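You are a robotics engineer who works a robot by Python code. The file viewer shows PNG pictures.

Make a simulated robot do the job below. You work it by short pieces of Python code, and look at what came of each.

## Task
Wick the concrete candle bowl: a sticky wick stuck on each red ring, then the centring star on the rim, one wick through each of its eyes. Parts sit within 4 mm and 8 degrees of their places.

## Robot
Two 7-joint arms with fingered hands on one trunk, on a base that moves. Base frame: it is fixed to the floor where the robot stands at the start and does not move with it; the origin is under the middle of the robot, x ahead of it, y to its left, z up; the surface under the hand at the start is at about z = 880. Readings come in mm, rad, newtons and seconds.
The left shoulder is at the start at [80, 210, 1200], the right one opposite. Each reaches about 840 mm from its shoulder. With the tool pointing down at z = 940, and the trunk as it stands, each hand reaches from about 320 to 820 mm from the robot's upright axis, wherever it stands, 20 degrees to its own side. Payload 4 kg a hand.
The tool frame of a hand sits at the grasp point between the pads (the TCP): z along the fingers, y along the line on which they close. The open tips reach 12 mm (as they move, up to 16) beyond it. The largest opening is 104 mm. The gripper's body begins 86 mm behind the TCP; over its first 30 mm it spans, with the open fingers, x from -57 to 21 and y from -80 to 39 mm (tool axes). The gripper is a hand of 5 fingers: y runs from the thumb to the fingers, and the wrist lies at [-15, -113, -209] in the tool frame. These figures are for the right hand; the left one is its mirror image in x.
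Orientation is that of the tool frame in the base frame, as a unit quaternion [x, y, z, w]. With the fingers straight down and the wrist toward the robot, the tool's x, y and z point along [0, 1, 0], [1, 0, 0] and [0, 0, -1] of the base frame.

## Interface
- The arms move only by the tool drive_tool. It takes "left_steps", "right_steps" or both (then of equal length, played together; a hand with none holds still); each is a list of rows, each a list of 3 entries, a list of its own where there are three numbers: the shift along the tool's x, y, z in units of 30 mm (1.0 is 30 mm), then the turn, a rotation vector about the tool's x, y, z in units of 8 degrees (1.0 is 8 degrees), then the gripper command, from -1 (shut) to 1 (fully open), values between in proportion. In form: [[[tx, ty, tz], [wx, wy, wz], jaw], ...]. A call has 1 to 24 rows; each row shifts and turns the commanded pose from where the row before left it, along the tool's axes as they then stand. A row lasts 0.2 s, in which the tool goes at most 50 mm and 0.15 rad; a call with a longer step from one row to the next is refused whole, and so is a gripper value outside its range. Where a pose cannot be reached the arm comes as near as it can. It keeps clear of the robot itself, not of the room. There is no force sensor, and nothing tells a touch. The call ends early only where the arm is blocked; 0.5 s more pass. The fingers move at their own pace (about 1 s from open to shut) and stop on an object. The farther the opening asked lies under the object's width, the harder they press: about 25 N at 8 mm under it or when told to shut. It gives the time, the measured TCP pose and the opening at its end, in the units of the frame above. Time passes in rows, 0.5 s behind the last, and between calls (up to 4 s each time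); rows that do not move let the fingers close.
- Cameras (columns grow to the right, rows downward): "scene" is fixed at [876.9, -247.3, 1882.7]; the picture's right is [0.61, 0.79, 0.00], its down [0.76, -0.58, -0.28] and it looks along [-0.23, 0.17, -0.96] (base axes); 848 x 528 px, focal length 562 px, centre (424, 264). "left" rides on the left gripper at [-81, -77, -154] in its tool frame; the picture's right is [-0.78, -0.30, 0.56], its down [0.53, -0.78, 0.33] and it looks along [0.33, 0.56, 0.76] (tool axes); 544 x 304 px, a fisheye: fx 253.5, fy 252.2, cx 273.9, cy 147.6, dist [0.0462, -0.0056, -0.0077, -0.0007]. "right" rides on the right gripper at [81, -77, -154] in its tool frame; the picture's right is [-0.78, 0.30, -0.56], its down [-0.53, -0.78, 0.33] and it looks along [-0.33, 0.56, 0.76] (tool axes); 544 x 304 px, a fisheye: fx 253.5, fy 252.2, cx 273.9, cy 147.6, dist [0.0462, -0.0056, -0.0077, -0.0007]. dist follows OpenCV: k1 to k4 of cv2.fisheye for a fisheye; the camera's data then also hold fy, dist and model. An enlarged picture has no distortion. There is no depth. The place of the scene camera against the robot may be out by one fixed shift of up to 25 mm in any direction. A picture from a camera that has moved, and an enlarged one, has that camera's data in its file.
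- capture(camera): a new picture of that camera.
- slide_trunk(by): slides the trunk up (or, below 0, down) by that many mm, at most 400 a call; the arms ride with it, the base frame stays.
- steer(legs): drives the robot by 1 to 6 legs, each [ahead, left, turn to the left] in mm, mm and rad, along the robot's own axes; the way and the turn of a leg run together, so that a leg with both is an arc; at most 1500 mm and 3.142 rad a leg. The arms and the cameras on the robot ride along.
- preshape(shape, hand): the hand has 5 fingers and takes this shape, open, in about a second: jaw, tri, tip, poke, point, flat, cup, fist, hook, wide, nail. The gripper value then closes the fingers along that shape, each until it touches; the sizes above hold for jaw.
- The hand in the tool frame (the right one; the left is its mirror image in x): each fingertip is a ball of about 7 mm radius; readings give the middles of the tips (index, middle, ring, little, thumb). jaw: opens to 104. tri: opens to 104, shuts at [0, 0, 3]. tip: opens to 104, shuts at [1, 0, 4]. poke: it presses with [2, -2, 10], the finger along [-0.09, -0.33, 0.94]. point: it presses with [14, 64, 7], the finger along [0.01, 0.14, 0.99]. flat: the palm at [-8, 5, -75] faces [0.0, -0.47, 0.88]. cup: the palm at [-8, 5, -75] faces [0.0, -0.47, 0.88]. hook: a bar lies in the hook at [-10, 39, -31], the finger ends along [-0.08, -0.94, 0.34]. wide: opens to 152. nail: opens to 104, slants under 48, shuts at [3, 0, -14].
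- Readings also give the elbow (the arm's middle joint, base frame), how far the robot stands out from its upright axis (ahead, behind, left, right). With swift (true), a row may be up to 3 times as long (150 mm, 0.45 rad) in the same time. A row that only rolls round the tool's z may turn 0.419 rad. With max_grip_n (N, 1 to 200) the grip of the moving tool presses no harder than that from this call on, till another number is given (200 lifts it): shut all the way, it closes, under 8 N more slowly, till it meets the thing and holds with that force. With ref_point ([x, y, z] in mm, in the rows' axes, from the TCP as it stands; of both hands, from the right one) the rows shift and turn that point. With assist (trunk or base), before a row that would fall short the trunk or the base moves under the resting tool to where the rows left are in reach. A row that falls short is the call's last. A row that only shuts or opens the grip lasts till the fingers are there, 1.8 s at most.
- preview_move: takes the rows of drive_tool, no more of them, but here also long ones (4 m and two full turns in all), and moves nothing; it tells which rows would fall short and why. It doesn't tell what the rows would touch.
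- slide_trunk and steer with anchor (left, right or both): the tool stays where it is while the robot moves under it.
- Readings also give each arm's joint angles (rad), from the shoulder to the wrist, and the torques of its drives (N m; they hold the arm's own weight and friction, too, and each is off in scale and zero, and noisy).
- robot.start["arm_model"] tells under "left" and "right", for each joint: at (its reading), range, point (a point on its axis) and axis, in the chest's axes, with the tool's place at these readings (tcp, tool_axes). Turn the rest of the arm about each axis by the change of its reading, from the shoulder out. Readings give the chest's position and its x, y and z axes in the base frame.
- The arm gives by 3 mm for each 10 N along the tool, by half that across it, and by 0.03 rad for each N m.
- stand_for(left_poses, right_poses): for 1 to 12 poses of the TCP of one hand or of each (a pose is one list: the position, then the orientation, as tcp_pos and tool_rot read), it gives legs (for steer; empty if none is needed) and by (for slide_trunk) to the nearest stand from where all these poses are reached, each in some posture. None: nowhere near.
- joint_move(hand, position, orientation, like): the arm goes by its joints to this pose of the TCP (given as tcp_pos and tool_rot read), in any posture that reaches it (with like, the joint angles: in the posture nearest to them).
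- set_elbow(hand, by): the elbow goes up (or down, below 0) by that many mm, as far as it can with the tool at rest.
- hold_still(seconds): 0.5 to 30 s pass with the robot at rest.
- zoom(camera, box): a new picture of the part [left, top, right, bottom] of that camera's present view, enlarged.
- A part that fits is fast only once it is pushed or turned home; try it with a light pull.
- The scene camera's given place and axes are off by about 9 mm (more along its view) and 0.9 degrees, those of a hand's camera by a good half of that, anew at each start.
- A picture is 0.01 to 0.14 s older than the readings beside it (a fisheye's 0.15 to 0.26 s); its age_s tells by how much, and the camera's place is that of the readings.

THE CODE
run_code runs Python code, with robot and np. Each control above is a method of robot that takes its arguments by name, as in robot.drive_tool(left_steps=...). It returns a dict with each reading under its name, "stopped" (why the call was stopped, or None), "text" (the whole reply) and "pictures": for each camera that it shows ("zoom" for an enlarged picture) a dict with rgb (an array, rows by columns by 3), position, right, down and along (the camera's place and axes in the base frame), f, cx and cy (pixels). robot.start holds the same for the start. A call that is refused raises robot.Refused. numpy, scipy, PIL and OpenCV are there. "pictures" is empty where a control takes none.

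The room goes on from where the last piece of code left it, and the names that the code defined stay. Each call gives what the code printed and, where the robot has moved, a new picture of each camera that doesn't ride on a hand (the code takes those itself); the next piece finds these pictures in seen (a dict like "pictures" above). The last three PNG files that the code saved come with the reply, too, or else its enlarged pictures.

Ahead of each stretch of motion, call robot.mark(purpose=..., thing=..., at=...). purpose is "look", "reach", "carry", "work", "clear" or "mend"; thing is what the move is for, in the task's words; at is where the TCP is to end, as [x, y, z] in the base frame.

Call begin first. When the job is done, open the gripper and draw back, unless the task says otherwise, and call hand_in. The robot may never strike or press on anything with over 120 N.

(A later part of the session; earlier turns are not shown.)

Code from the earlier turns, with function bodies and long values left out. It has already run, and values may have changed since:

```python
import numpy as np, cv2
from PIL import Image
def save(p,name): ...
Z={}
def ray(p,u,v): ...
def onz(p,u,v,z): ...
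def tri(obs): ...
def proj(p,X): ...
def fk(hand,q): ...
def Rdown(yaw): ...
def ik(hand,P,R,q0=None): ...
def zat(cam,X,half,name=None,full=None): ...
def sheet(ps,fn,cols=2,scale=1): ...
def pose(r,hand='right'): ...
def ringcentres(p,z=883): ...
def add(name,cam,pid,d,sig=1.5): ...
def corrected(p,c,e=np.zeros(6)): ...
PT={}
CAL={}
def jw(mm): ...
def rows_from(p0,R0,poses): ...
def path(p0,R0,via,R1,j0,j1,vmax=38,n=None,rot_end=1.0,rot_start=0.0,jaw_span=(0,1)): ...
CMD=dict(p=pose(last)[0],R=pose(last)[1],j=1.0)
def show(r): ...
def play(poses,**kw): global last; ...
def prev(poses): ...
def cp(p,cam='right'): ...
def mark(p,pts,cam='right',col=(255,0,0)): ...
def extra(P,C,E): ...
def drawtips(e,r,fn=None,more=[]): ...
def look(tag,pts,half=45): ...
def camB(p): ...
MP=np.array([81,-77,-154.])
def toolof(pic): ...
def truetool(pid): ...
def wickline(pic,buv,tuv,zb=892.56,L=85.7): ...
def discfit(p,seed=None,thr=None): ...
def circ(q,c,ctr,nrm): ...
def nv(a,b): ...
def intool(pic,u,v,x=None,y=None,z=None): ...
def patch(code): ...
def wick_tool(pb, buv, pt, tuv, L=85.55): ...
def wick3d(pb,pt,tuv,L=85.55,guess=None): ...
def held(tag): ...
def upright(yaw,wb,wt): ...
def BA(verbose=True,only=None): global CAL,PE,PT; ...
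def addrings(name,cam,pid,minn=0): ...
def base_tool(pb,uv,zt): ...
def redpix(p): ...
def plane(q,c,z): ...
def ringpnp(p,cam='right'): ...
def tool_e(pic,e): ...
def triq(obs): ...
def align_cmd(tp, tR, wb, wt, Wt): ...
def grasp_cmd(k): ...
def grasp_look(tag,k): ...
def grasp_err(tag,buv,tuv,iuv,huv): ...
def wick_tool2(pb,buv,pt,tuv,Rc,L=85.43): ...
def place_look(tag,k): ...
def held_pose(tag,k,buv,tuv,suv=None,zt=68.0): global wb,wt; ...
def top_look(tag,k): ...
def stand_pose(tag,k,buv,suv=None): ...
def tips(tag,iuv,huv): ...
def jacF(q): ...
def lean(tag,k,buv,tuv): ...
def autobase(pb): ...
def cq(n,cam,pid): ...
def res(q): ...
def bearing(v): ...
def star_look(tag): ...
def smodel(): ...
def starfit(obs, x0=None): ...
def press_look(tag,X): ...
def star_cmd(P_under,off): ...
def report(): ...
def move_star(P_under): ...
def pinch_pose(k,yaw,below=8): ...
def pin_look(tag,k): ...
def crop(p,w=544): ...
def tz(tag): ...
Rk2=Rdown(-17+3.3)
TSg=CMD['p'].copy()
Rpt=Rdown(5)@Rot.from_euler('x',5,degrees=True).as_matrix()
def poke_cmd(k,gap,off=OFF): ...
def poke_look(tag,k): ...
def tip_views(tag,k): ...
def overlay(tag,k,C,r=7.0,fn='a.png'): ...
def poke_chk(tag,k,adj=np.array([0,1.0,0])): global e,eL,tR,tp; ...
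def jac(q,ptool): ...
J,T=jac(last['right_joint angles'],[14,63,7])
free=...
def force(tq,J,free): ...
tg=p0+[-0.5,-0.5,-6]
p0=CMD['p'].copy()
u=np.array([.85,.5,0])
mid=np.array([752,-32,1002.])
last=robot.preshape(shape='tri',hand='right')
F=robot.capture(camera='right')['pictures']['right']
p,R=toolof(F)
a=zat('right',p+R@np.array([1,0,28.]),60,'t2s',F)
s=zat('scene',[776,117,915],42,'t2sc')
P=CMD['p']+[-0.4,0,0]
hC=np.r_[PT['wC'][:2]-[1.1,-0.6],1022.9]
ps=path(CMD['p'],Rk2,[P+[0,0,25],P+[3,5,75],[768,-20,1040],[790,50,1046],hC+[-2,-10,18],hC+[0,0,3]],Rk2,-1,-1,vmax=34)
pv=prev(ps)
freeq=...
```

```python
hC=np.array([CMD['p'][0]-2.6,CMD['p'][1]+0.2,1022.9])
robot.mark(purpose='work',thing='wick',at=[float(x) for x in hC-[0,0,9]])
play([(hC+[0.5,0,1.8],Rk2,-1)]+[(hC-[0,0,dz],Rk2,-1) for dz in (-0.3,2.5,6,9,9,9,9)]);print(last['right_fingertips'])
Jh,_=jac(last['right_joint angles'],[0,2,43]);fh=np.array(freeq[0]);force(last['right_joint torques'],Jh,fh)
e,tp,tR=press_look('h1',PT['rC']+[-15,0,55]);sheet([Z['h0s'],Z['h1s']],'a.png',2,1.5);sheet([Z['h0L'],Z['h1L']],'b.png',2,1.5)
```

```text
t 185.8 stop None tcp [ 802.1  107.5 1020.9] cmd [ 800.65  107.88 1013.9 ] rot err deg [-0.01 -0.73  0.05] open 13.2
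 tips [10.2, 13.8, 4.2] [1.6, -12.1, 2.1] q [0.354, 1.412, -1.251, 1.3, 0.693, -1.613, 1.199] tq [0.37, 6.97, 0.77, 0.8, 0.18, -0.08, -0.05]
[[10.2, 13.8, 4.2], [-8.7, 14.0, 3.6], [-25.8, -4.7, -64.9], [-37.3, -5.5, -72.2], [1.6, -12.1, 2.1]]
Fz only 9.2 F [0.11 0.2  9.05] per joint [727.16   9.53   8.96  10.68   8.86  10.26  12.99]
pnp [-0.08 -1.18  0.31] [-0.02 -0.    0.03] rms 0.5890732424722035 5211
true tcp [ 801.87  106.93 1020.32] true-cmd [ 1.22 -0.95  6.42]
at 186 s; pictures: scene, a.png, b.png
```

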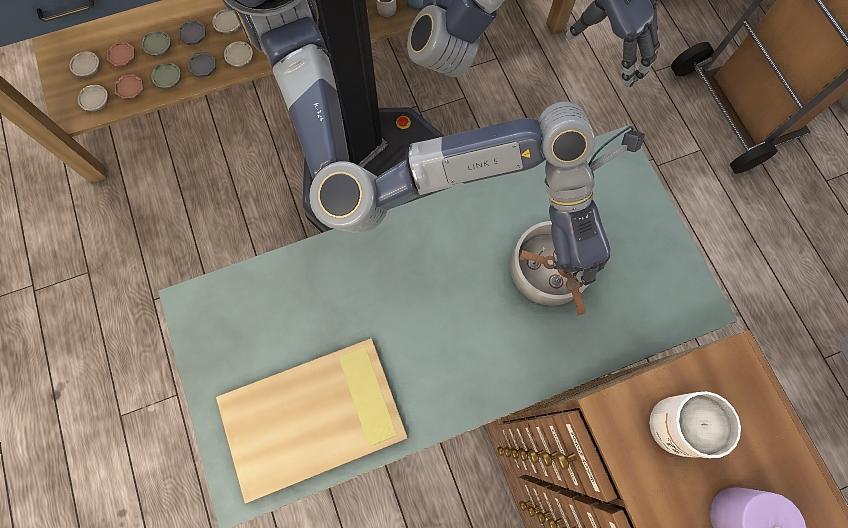

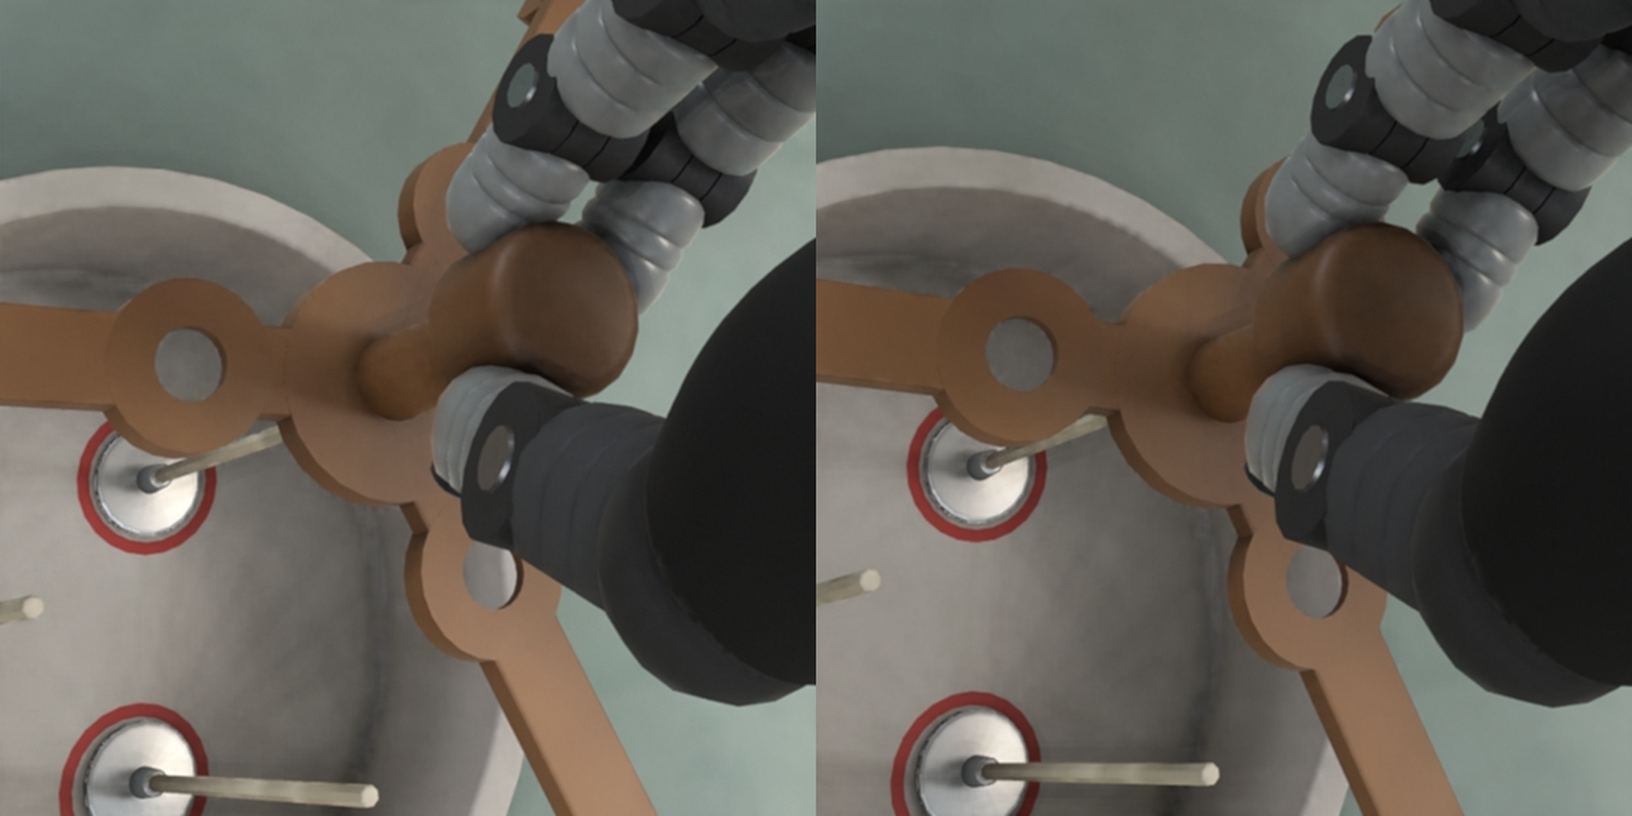

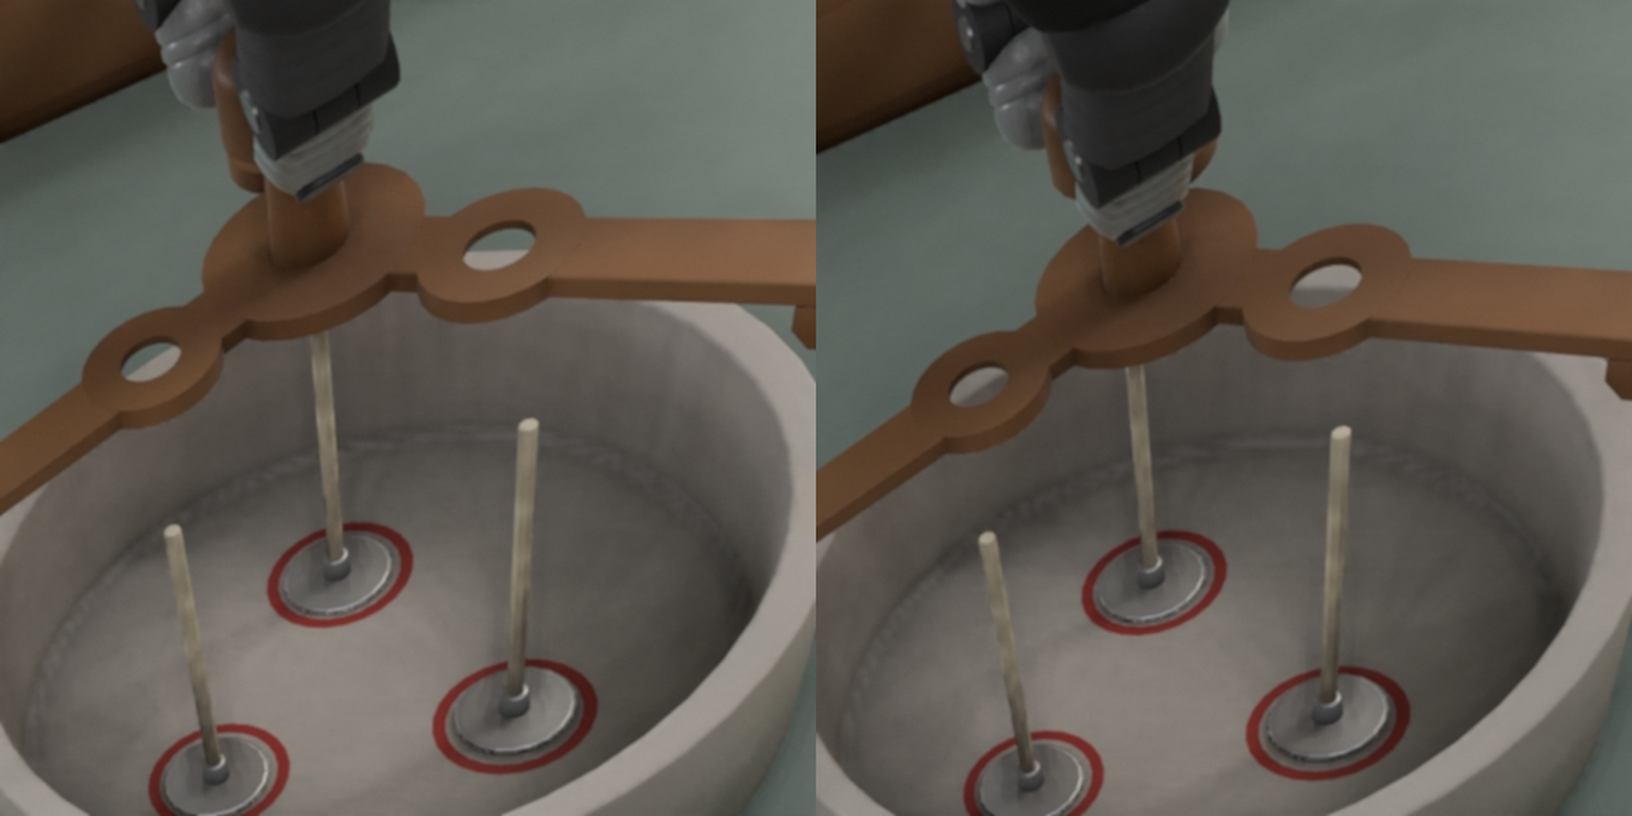

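```python
p0=CMD['p'].copy();tg=p0+[0,-0.7,-5.5]
robot.mark(purpose='work',thing='wick',at=[float(x) for x in tg])
play([(p0+(tg-p0)*f,Rk2,-1) for f in (.35,.7,1,1,1,1,1)]);print(last['right_fingertips'])
force(last['right_joint torques'],Jh,fh)
e,tp,tR=press_look('h2',PT['rC']+[-15,0,55]);sheet([Z['h1s'],Z['h2s']],'a.png',2,1.5);sheet([Z['h1L'],Z['h2L']],'b.png',2,1.5)
```

```text
t 187.3 stop None tcp [ 802.   107.6 1020.7] cmd [ 800.65  107.18 1008.4 ] rot err deg [ 0.03 -1.15  0.05] open 13.6
 tips [8.8, 14.1, 3.9] [1.6, -12.1, 2.1] q [0.356, 1.405, -1.251, 1.302, 0.686, -1.604, 1.197] tq [0.83, 3.67, -1.15, -0.07, 0.93, -0.7, -0.17]
[[8.8, 14.1, 3.9], [-7.4, 14.8, 2.4], [-25.8, -4.7, -64.9], [-37.3, -5.5, -72.2], [1.6, -12.1, 2.1]]
Fz only 16.9 F [ 0.73  0.95 15.82] per joint [30.3  16.26 16.18 19.05 15.86 21.62 25.98]
pnp [ 0.23 -1.4  -0.41] [-0.01 -0.01  0.01] rms 0.5887116850704704 5247
true tcp [ 802.58  106.78 1019.63] true-cmd [ 1.93 -0.4  11.23]
at 187 s; pictures: scene, a.png, b.png
```

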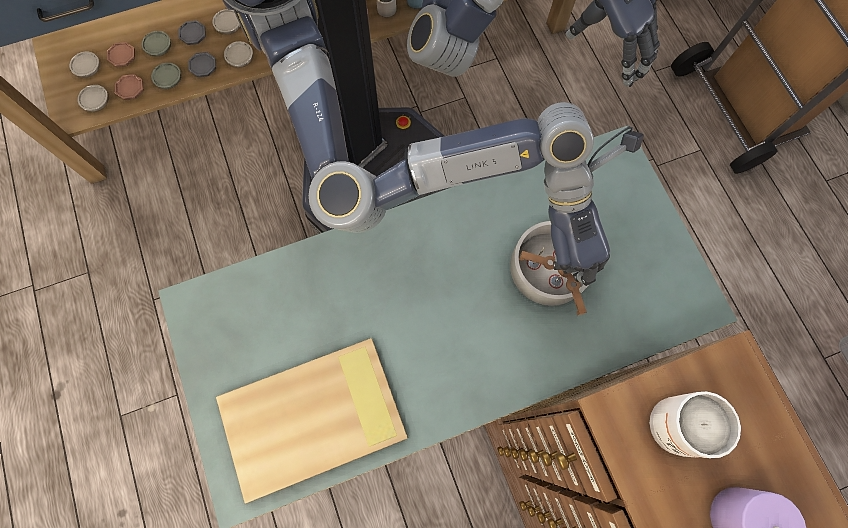

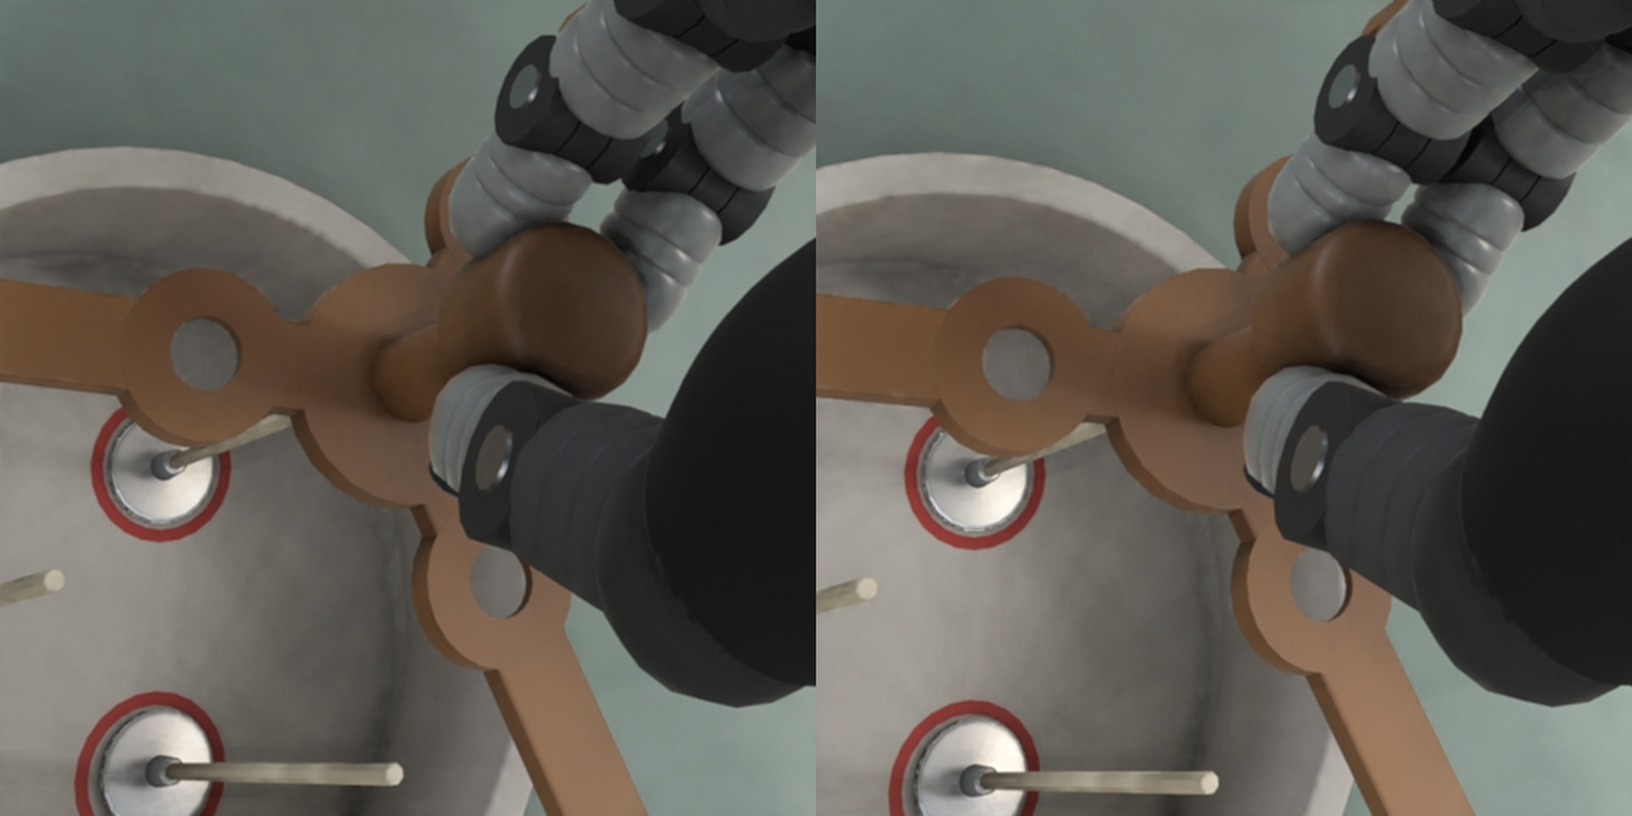

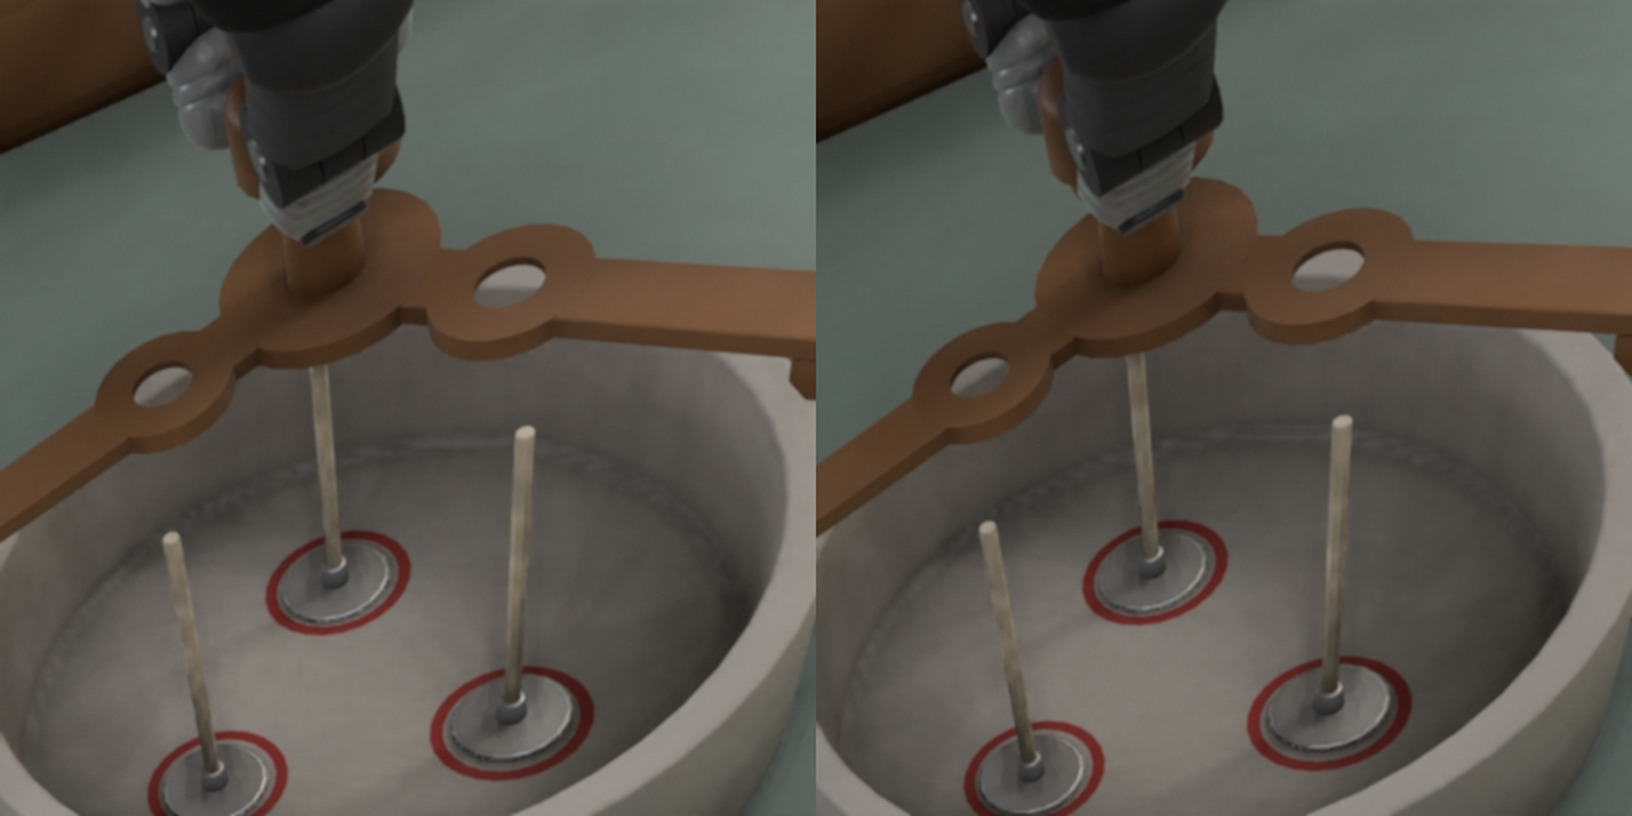

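```python
p0=CMD['p'].copy();tg=p0+[-0.5,-0.5,-6.0]
robot.mark(purpose='work',thing='wick',at=[float(x) for x in tg])
play([(p0+(tg-p0)*f,Rk2,-1) for f in (.35,.7,1,1,1,1,1,1,1)]);print(last['right_fingertips'])
force(last['right_joint torques'],Jh,fh)
e,tp,tR=press_look('h3',PT['rC']+[-15,0,55]);sheet([Z['h2s'],Z['h3s']],'a.png',2,1.5);sheet([Z['h2L'],Z['h3L']],'b.png',2,1.5)
```

```text
t 189.2 stop None tcp [ 802.7  107.  1016.4] cmd [ 800.15  106.68 1002.4 ] rot err deg [ 0.08 -1.4   0.14] open 13.7
 tips [9.2, 14.7, 3.4] [1.6, -12.1, 2.1] q [0.358, 1.396, -1.255, 1.307, 0.674, -1.597, 1.203] tq [0.42, 0.6, -2.37, -0.03, 1.64, -1.1, -0.19]
[[9.2, 14.7, 3.4], [-7.4, 14.8, 2.4], [-25.8, -4.7, -64.9], [-37.3, -5.5, -72.2], [1.6, -12.1, 2.1]]
Fz only 23.4 F [ 1.71  0.88 20.61] per joint [651.42  22.53  20.78  18.66  22.49  28.95  28.14]
pnp [ 0.67 -0.2  -0.09] [-0.01 -0.01  0.01] rms 0.5892699062514141 5340
true tcp [ 802.4   106.84 1016.88] true-cmd [ 2.25  0.16 14.48]
at 189 s; pictures: scene, a.png, b.png
```

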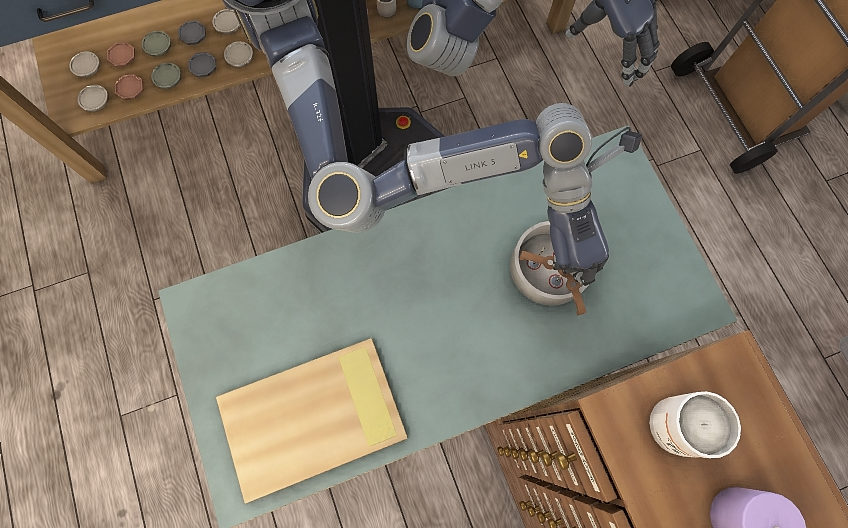

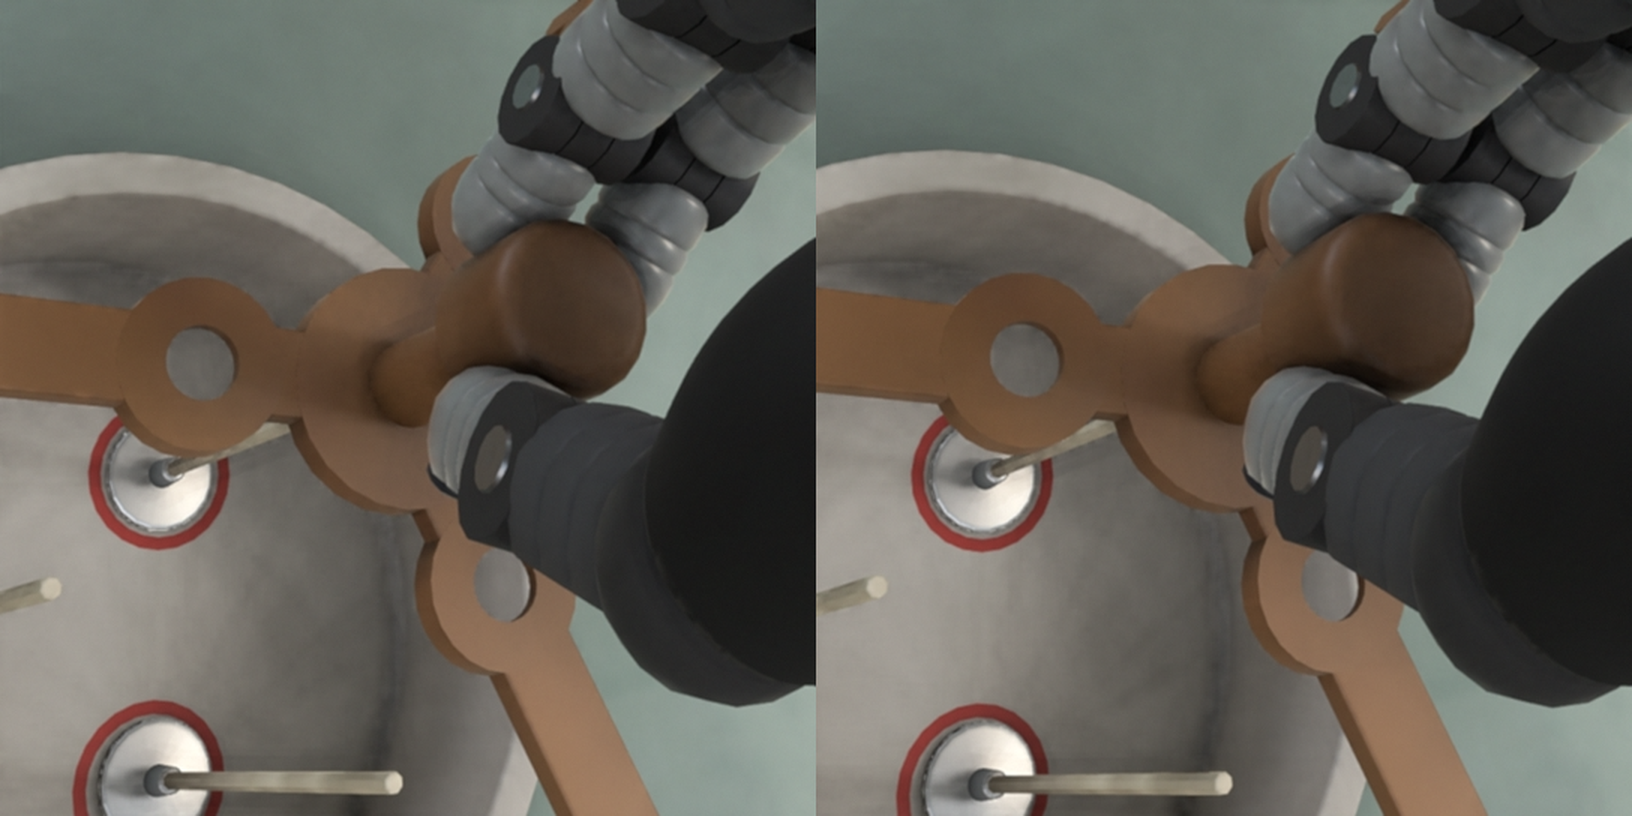

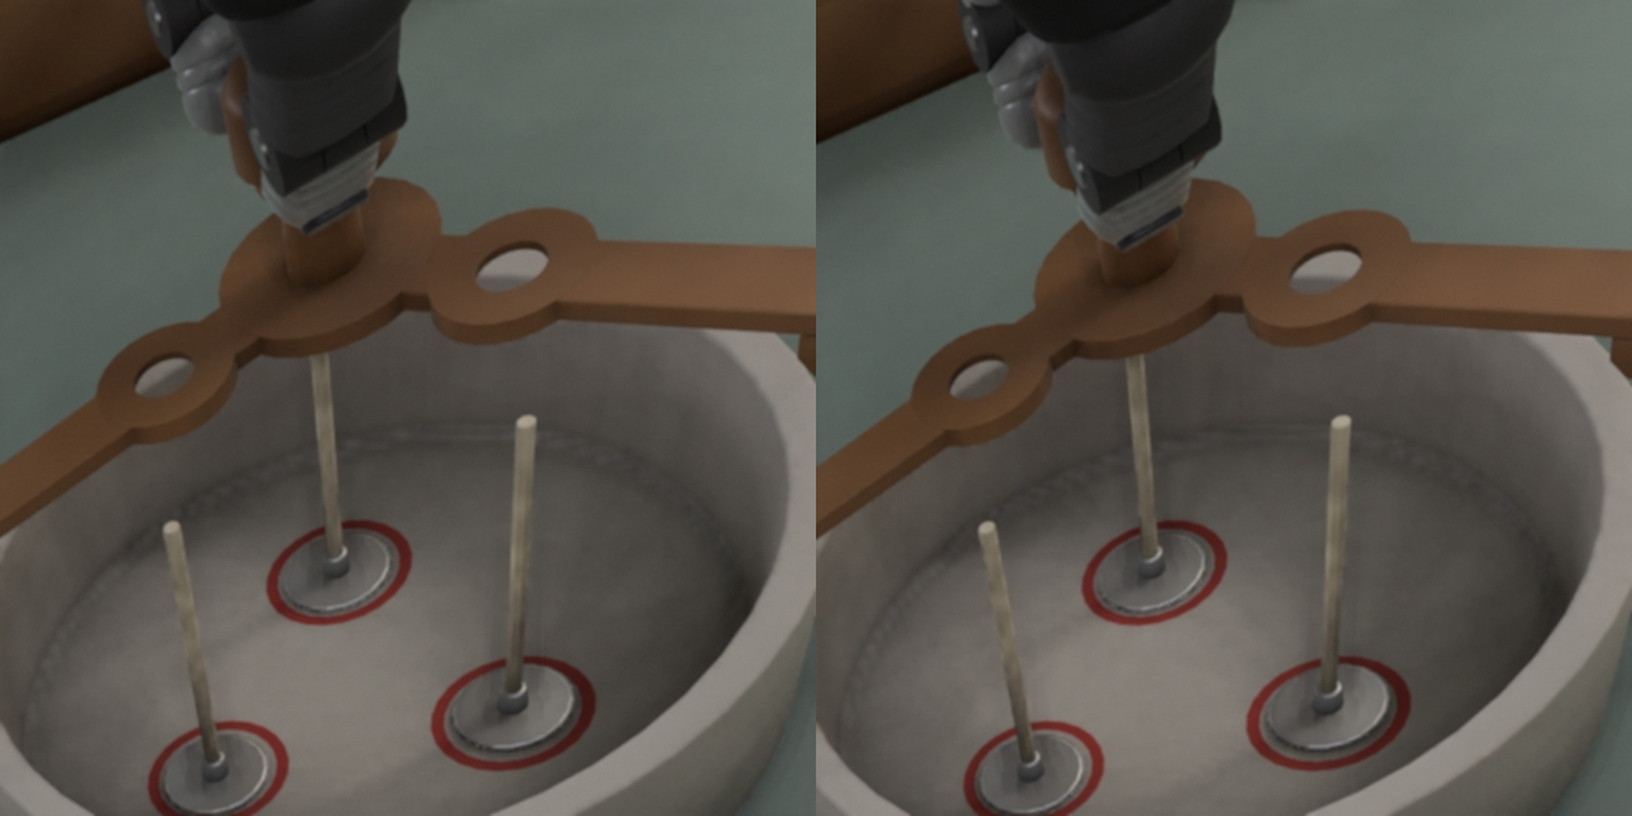

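```python
p0=CMD['p'].copy();p1=np.array([p0[0]+0.9,p0[1]+1.0,1014.0])
robot.mark(purpose='work',thing='wick',at=[float(x) for x in p1])
play([(p0+(p1-p0)*f,Rk2,-1) for f in (.35,.7,1,1,1)]);force(last['right_joint torques'],Jh,fh)
def base_look(tag,k):
    FL=robot.capture(camera='left')['pictures']['left']
    l=zat('left',PT['r'+k]+[0,0,38],22,tag+'Lz',FL);return l
e,tp,tR=press_look('h4',PT['rC']+[-15,0,55]);base_look('h4','C')
u=np.array([-.707,-.707,0]);p2=p1+3.5*u
play([(p1+(p2-p1)*f,Rk2,-1) for f in (.5,1,1,1,1)]);force(last['right_joint torques'],Jh,fh)
e,tp,tR=press_look('h5',PT['rC']+[-15,0,55]);base_look('h5','C')
sheet([Z['h4s'],Z['h5s']],'a.png',2,1.5);sheet([Z['h4Lz'],Z['h5Lz']],'b.png',2,1.5)
```

```text
t 190.3 stop None tcp [ 801.6  107.3 1018.5] cmd [ 801.05  107.68 1014.  ] rot err deg [-0.17 -0.71  0.05] open 13.5
 tips [9.2, 14.7, 3.4] [1.6, -12.1, 2.1] q [0.353, 1.403, -1.246, 1.3, 0.684, -1.613, 1.196] tq [0.72, 7.64, 1.32, 1.82, 0.05, 0.01, 0.04]
Fz only 7.7 F [0.49 0.05 6.91] per joint [196.94   8.16   6.89   0.87   7.65   8.61   3.25]
pnp [-0.37 -0.37 -0.6 ] [-0.01  0.    0.02] rms 0.5864640076093575 5212
true tcp [ 802.9   106.87 1018.35] true-cmd [ 1.85 -0.81  4.35]
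t 191.4 stop None tcp [ 799.8  106.2 1019. ] cmd [ 798.58  105.21 1014.  ] rot err deg [-0.1  -0.8   0.14] open 13.4
 tips [9.2, 14.7, 3.4] [1.6, -12.1, 2.1] q [0.361, 1.4, -1.246, 1.316, 0.684, -1.618, 1.197] tq [0.69, 7.88, 1.39, 1.4, 0.04, -0.19, -0.06]
Fz only 8.3 F [1.14 0.68 6.43] per joint [242.39   7.67   6.62   4.91   7.56  12.28  14.07]
pnp [ 0.77 -0.77  1.03] [-0.02 -0.01  0.04] rms 0.5936644920997197 5335
true tcp [ 800.53  105.03 1018.15] true-cmd [ 1.96 -0.17  4.15]
at 191 s; pictures: scene, a.png, b.png
```

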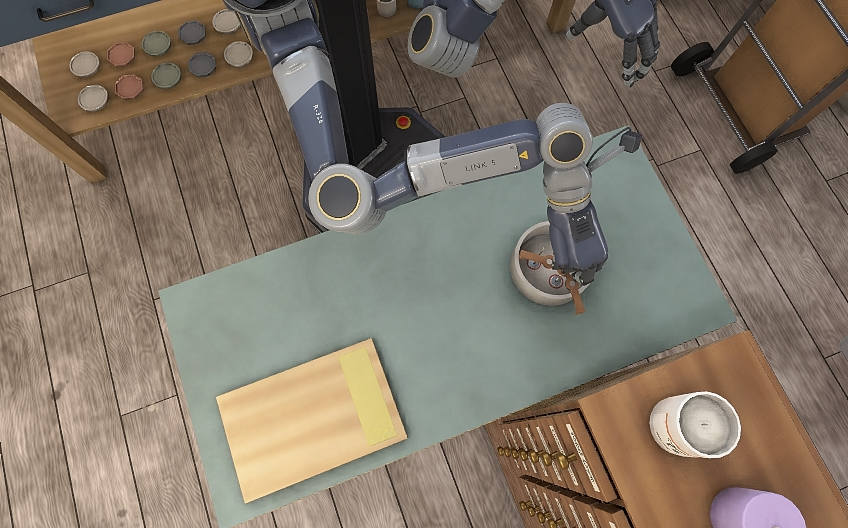

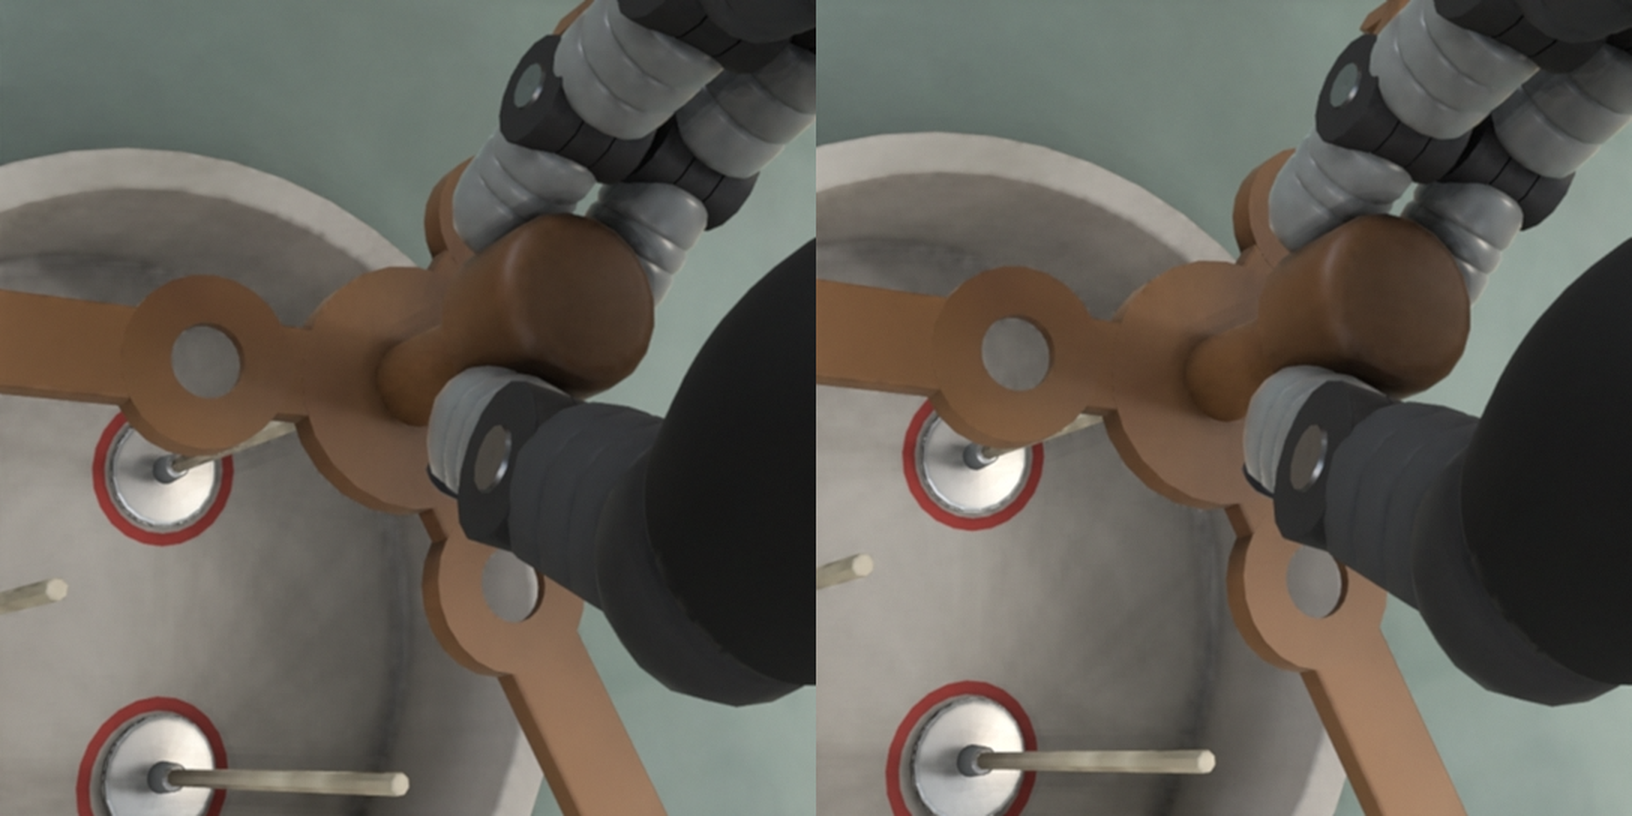

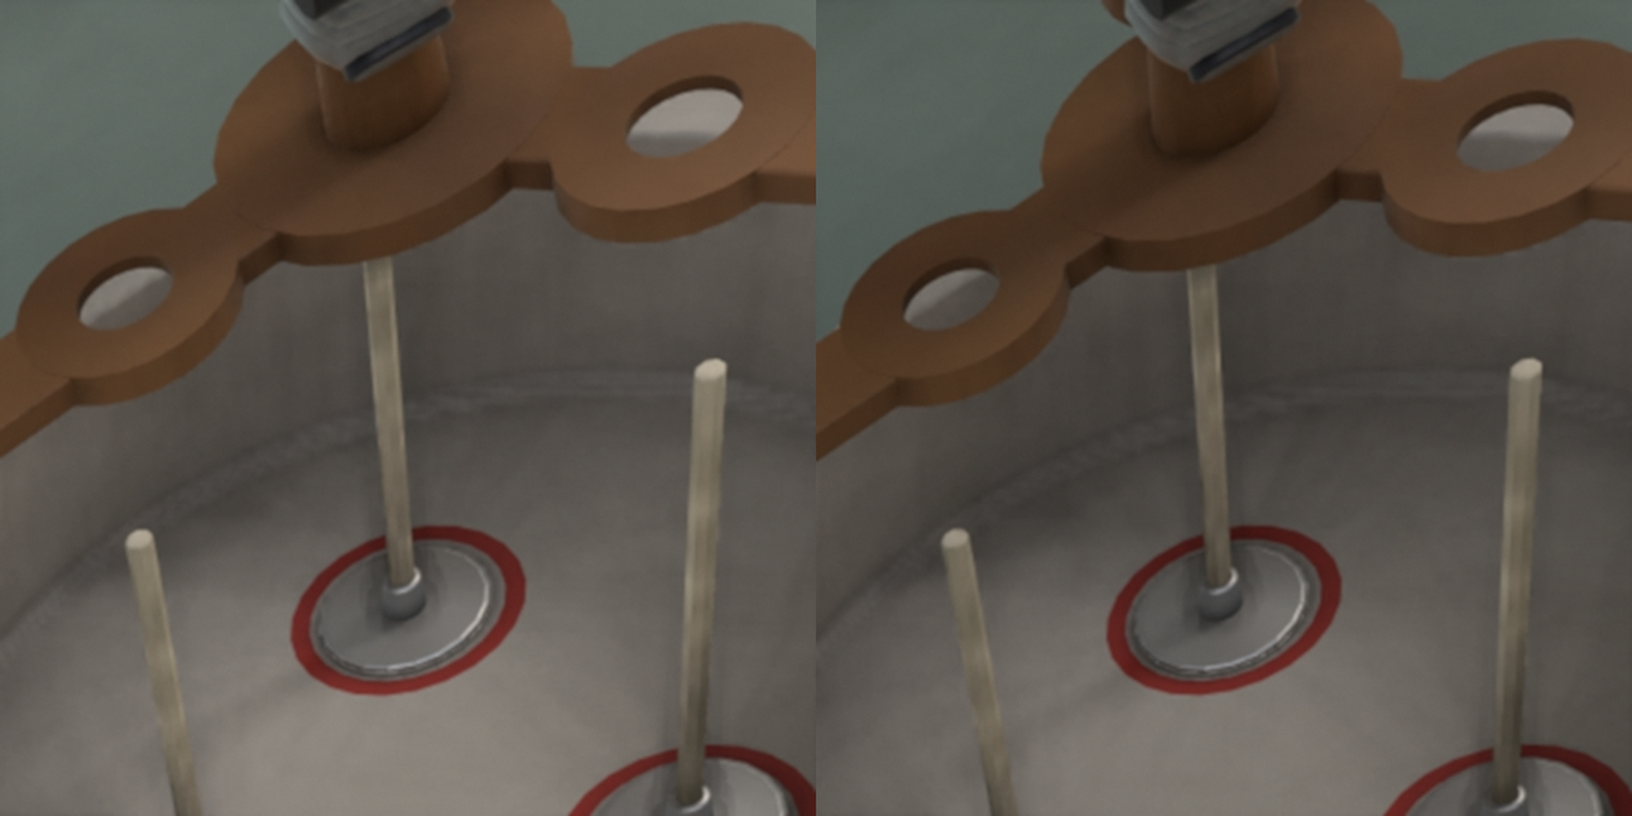

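```python
p3=p2+3.2*u
robot.mark(purpose='work',thing='wick',at=[float(x) for x in p3])
play([(p2+(p3-p2)*f,Rk2,-1) for f in (.5,1,1,1,1)]);force(last['right_joint torques'],Jh,fh)
e,tp,tR=press_look('h6',PT['rC']+[-15,0,55]);base_look('h6','C')
sheet([Z['h5s'],Z['h6s']],'a.png',2,1.5);sheet([Z['h5Lz'],Z['h6Lz']],'b.png',2,1.5)
```

```text
t 192.5 stop None tcp [ 798.4  102.4 1019.4] cmd [ 796.31  102.94 1014.  ] rot err deg [-0.01 -0.73  0.14] open 13.4
 tips [9.2, 14.7, 3.4] [1.6, -12.1, 2.1] q [0.375, 1.408, -1.258, 1.332, 0.7, -1.616, 1.206] tq [0.76, 8.36, 1.35, 1.15, -0.02, -0.11, -0.02]
Fz only 7.6 F [0.78 0.56 6.32] per joint [136.34   6.69   6.78   7.31   7.    10.81   9.74]
pnp [ 1.44 -0.53 -0.17] [-0.01 -0.01  0.07] rms 0.588877168634719 5309
true tcp [ 798.47  102.24 1018.62] true-cmd [ 2.15 -0.71  4.62]
at 193 s; pictures: scene, a.png, b.png
```

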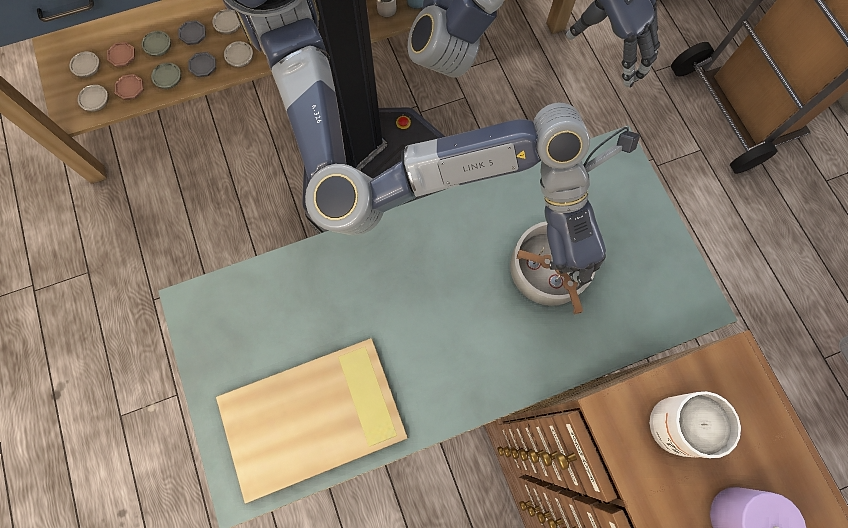

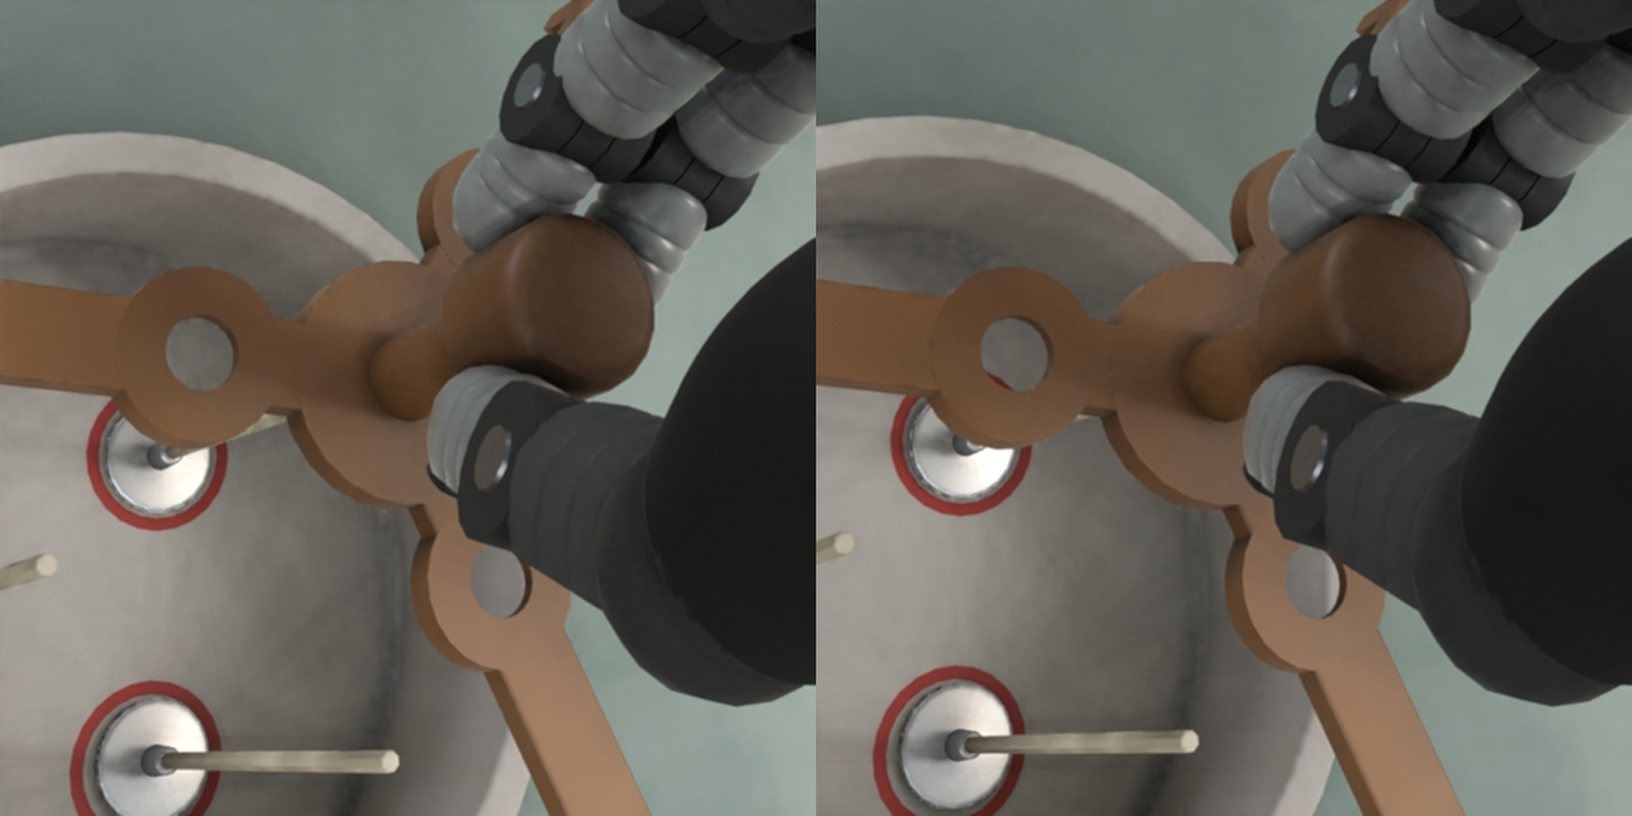

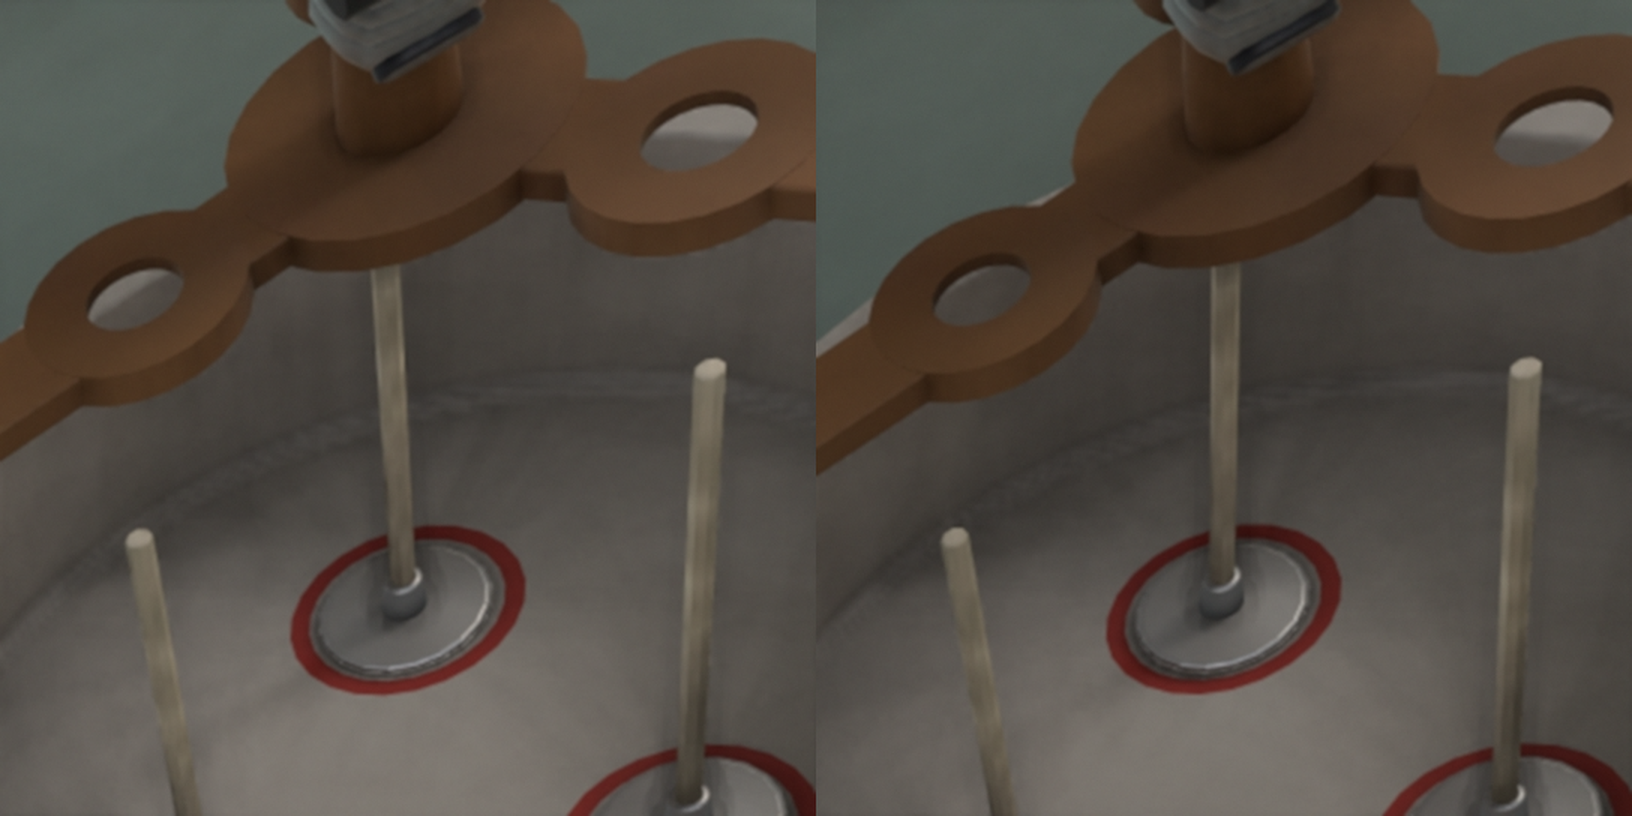

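```python
pb=p1+[0.3,0.3,0];pd=pb+[-0.4,-0.6,-6]
robot.mark(purpose='work',thing='wick',at=[float(x) for x in pd])
play([(p2,Rk2,-1),(pb,Rk2,-1),(pb+[0,0,-0.5],Rk2,-1),((pb+pd)/2,Rk2,-1),(pd,Rk2,-1),(pd,Rk2,-1),(pd,Rk2,-1),(pd,Rk2,-1)]);force(last['right_joint torques'],Jh,fh)
l1=base_look('h7','C')
aside=np.array([748,-105,1030.])
ps=[(pb+[0,0,-2],Rk2,-1),(pb+[0,0,3],Rk2,-1),(pb+[0,0,8],Rk2,-1),(pb+[0,0,18],Rk2,-1)]+path(pb+[0,0,18],Rk2,[pb+[-2,-8,31],[785,40,1047],[760,-50,1042],aside],Rk2,-1,-1,vmax=36)
for P_,_,_ in ps: print(P_,'feet',round(P_[2]-51,1))
robot.mark(purpose='clear',thing='centring star',at=[float(x) for x in aside])
play(ps+[ps[-1]])
s=zat('scene',[776,117,915],42,'t3sc');sheet([s],'c.png',1,1.5);sheet([Z['h4Lz'],l1],'b.png',2,1.5)
F=robot.capture(camera='right')['pictures']['right'];Image.fromarray(F['rgb']).resize((1088,608),Image.LANCZOS).save('a.png')
print(MP,CAL)
```

```text
t 194.2 stop None tcp [ 801.3  108.1 1018.9] cmd [ 800.95  107.38 1008.  ] rot err deg [ 0.04 -0.98  0.05] open 13.9
 tips [9.2, 14.7, 3.4] [1.6, -12.1, 2.1] q [0.354, 1.407, -1.258, 1.297, 0.689, -1.6, 1.201] tq [0.68, 5.24, -0.35, 0.6, 0.53, -0.42, -0.12]
Fz only 13.1 F [ 0.38  0.72 12.53] per joint [257.54  13.06  13.17  12.6   12.13  16.49  20.56]
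[ 801.35  107.98 1012.  ] feet 961.0
[ 801.35  107.98 1017.  ] feet 966.0
[ 801.35  107.98 1022.  ] feet 971.0
[ 801.35  107.98 1032.  ] feet 981.0
[ 800.55  104.82 1039.42] feet 988.4
[ 795.83   85.2  1046.12] feet 995.1
[ 788.22   52.96 1046.94] feet 995.9
[ 779.76   20.6  1046.71] feet 995.7
[ 770.46  -11.49 1045.14] feet 994.1
[ 761.58  -43.64 1042.58] feet 991.6
[ 754.11  -75.53 1037.75] feet 986.7
[ 749.52  -97.33 1032.14] feet 981.1
[ 748. -105. 1030.] feet 979.0
t 197.3 stop None tcp [ 748.3 -105.5 1029.2] cmd [ 748. -105. 1030.] rot err deg [-0.11 -0.23  0.14] open 13.5
 tips [9.2, 14.7, 3.4] [1.6, -12.1, 2.1] q [1.018, 1.309, -1.182, 1.716, 0.808, -1.59, 0.885] tq [0.85, 9.14, 3.21, 1.61, -0.66, 0.68, 0.09]
[  81.  -77. -154.] {'scene': array([-8.79,  2.35, 10.74,  0.01,  0.01, -0.01]), 'left': array([-0.18,  1.42, -0.38, -0.  , -0.  , -0.  ]), 'right': array([ 3.06, -1.12, -2.76, -0.01, -0.01,  0.  ])}
at 197 s; pictures: scene, c.png, b.png, a.png
```

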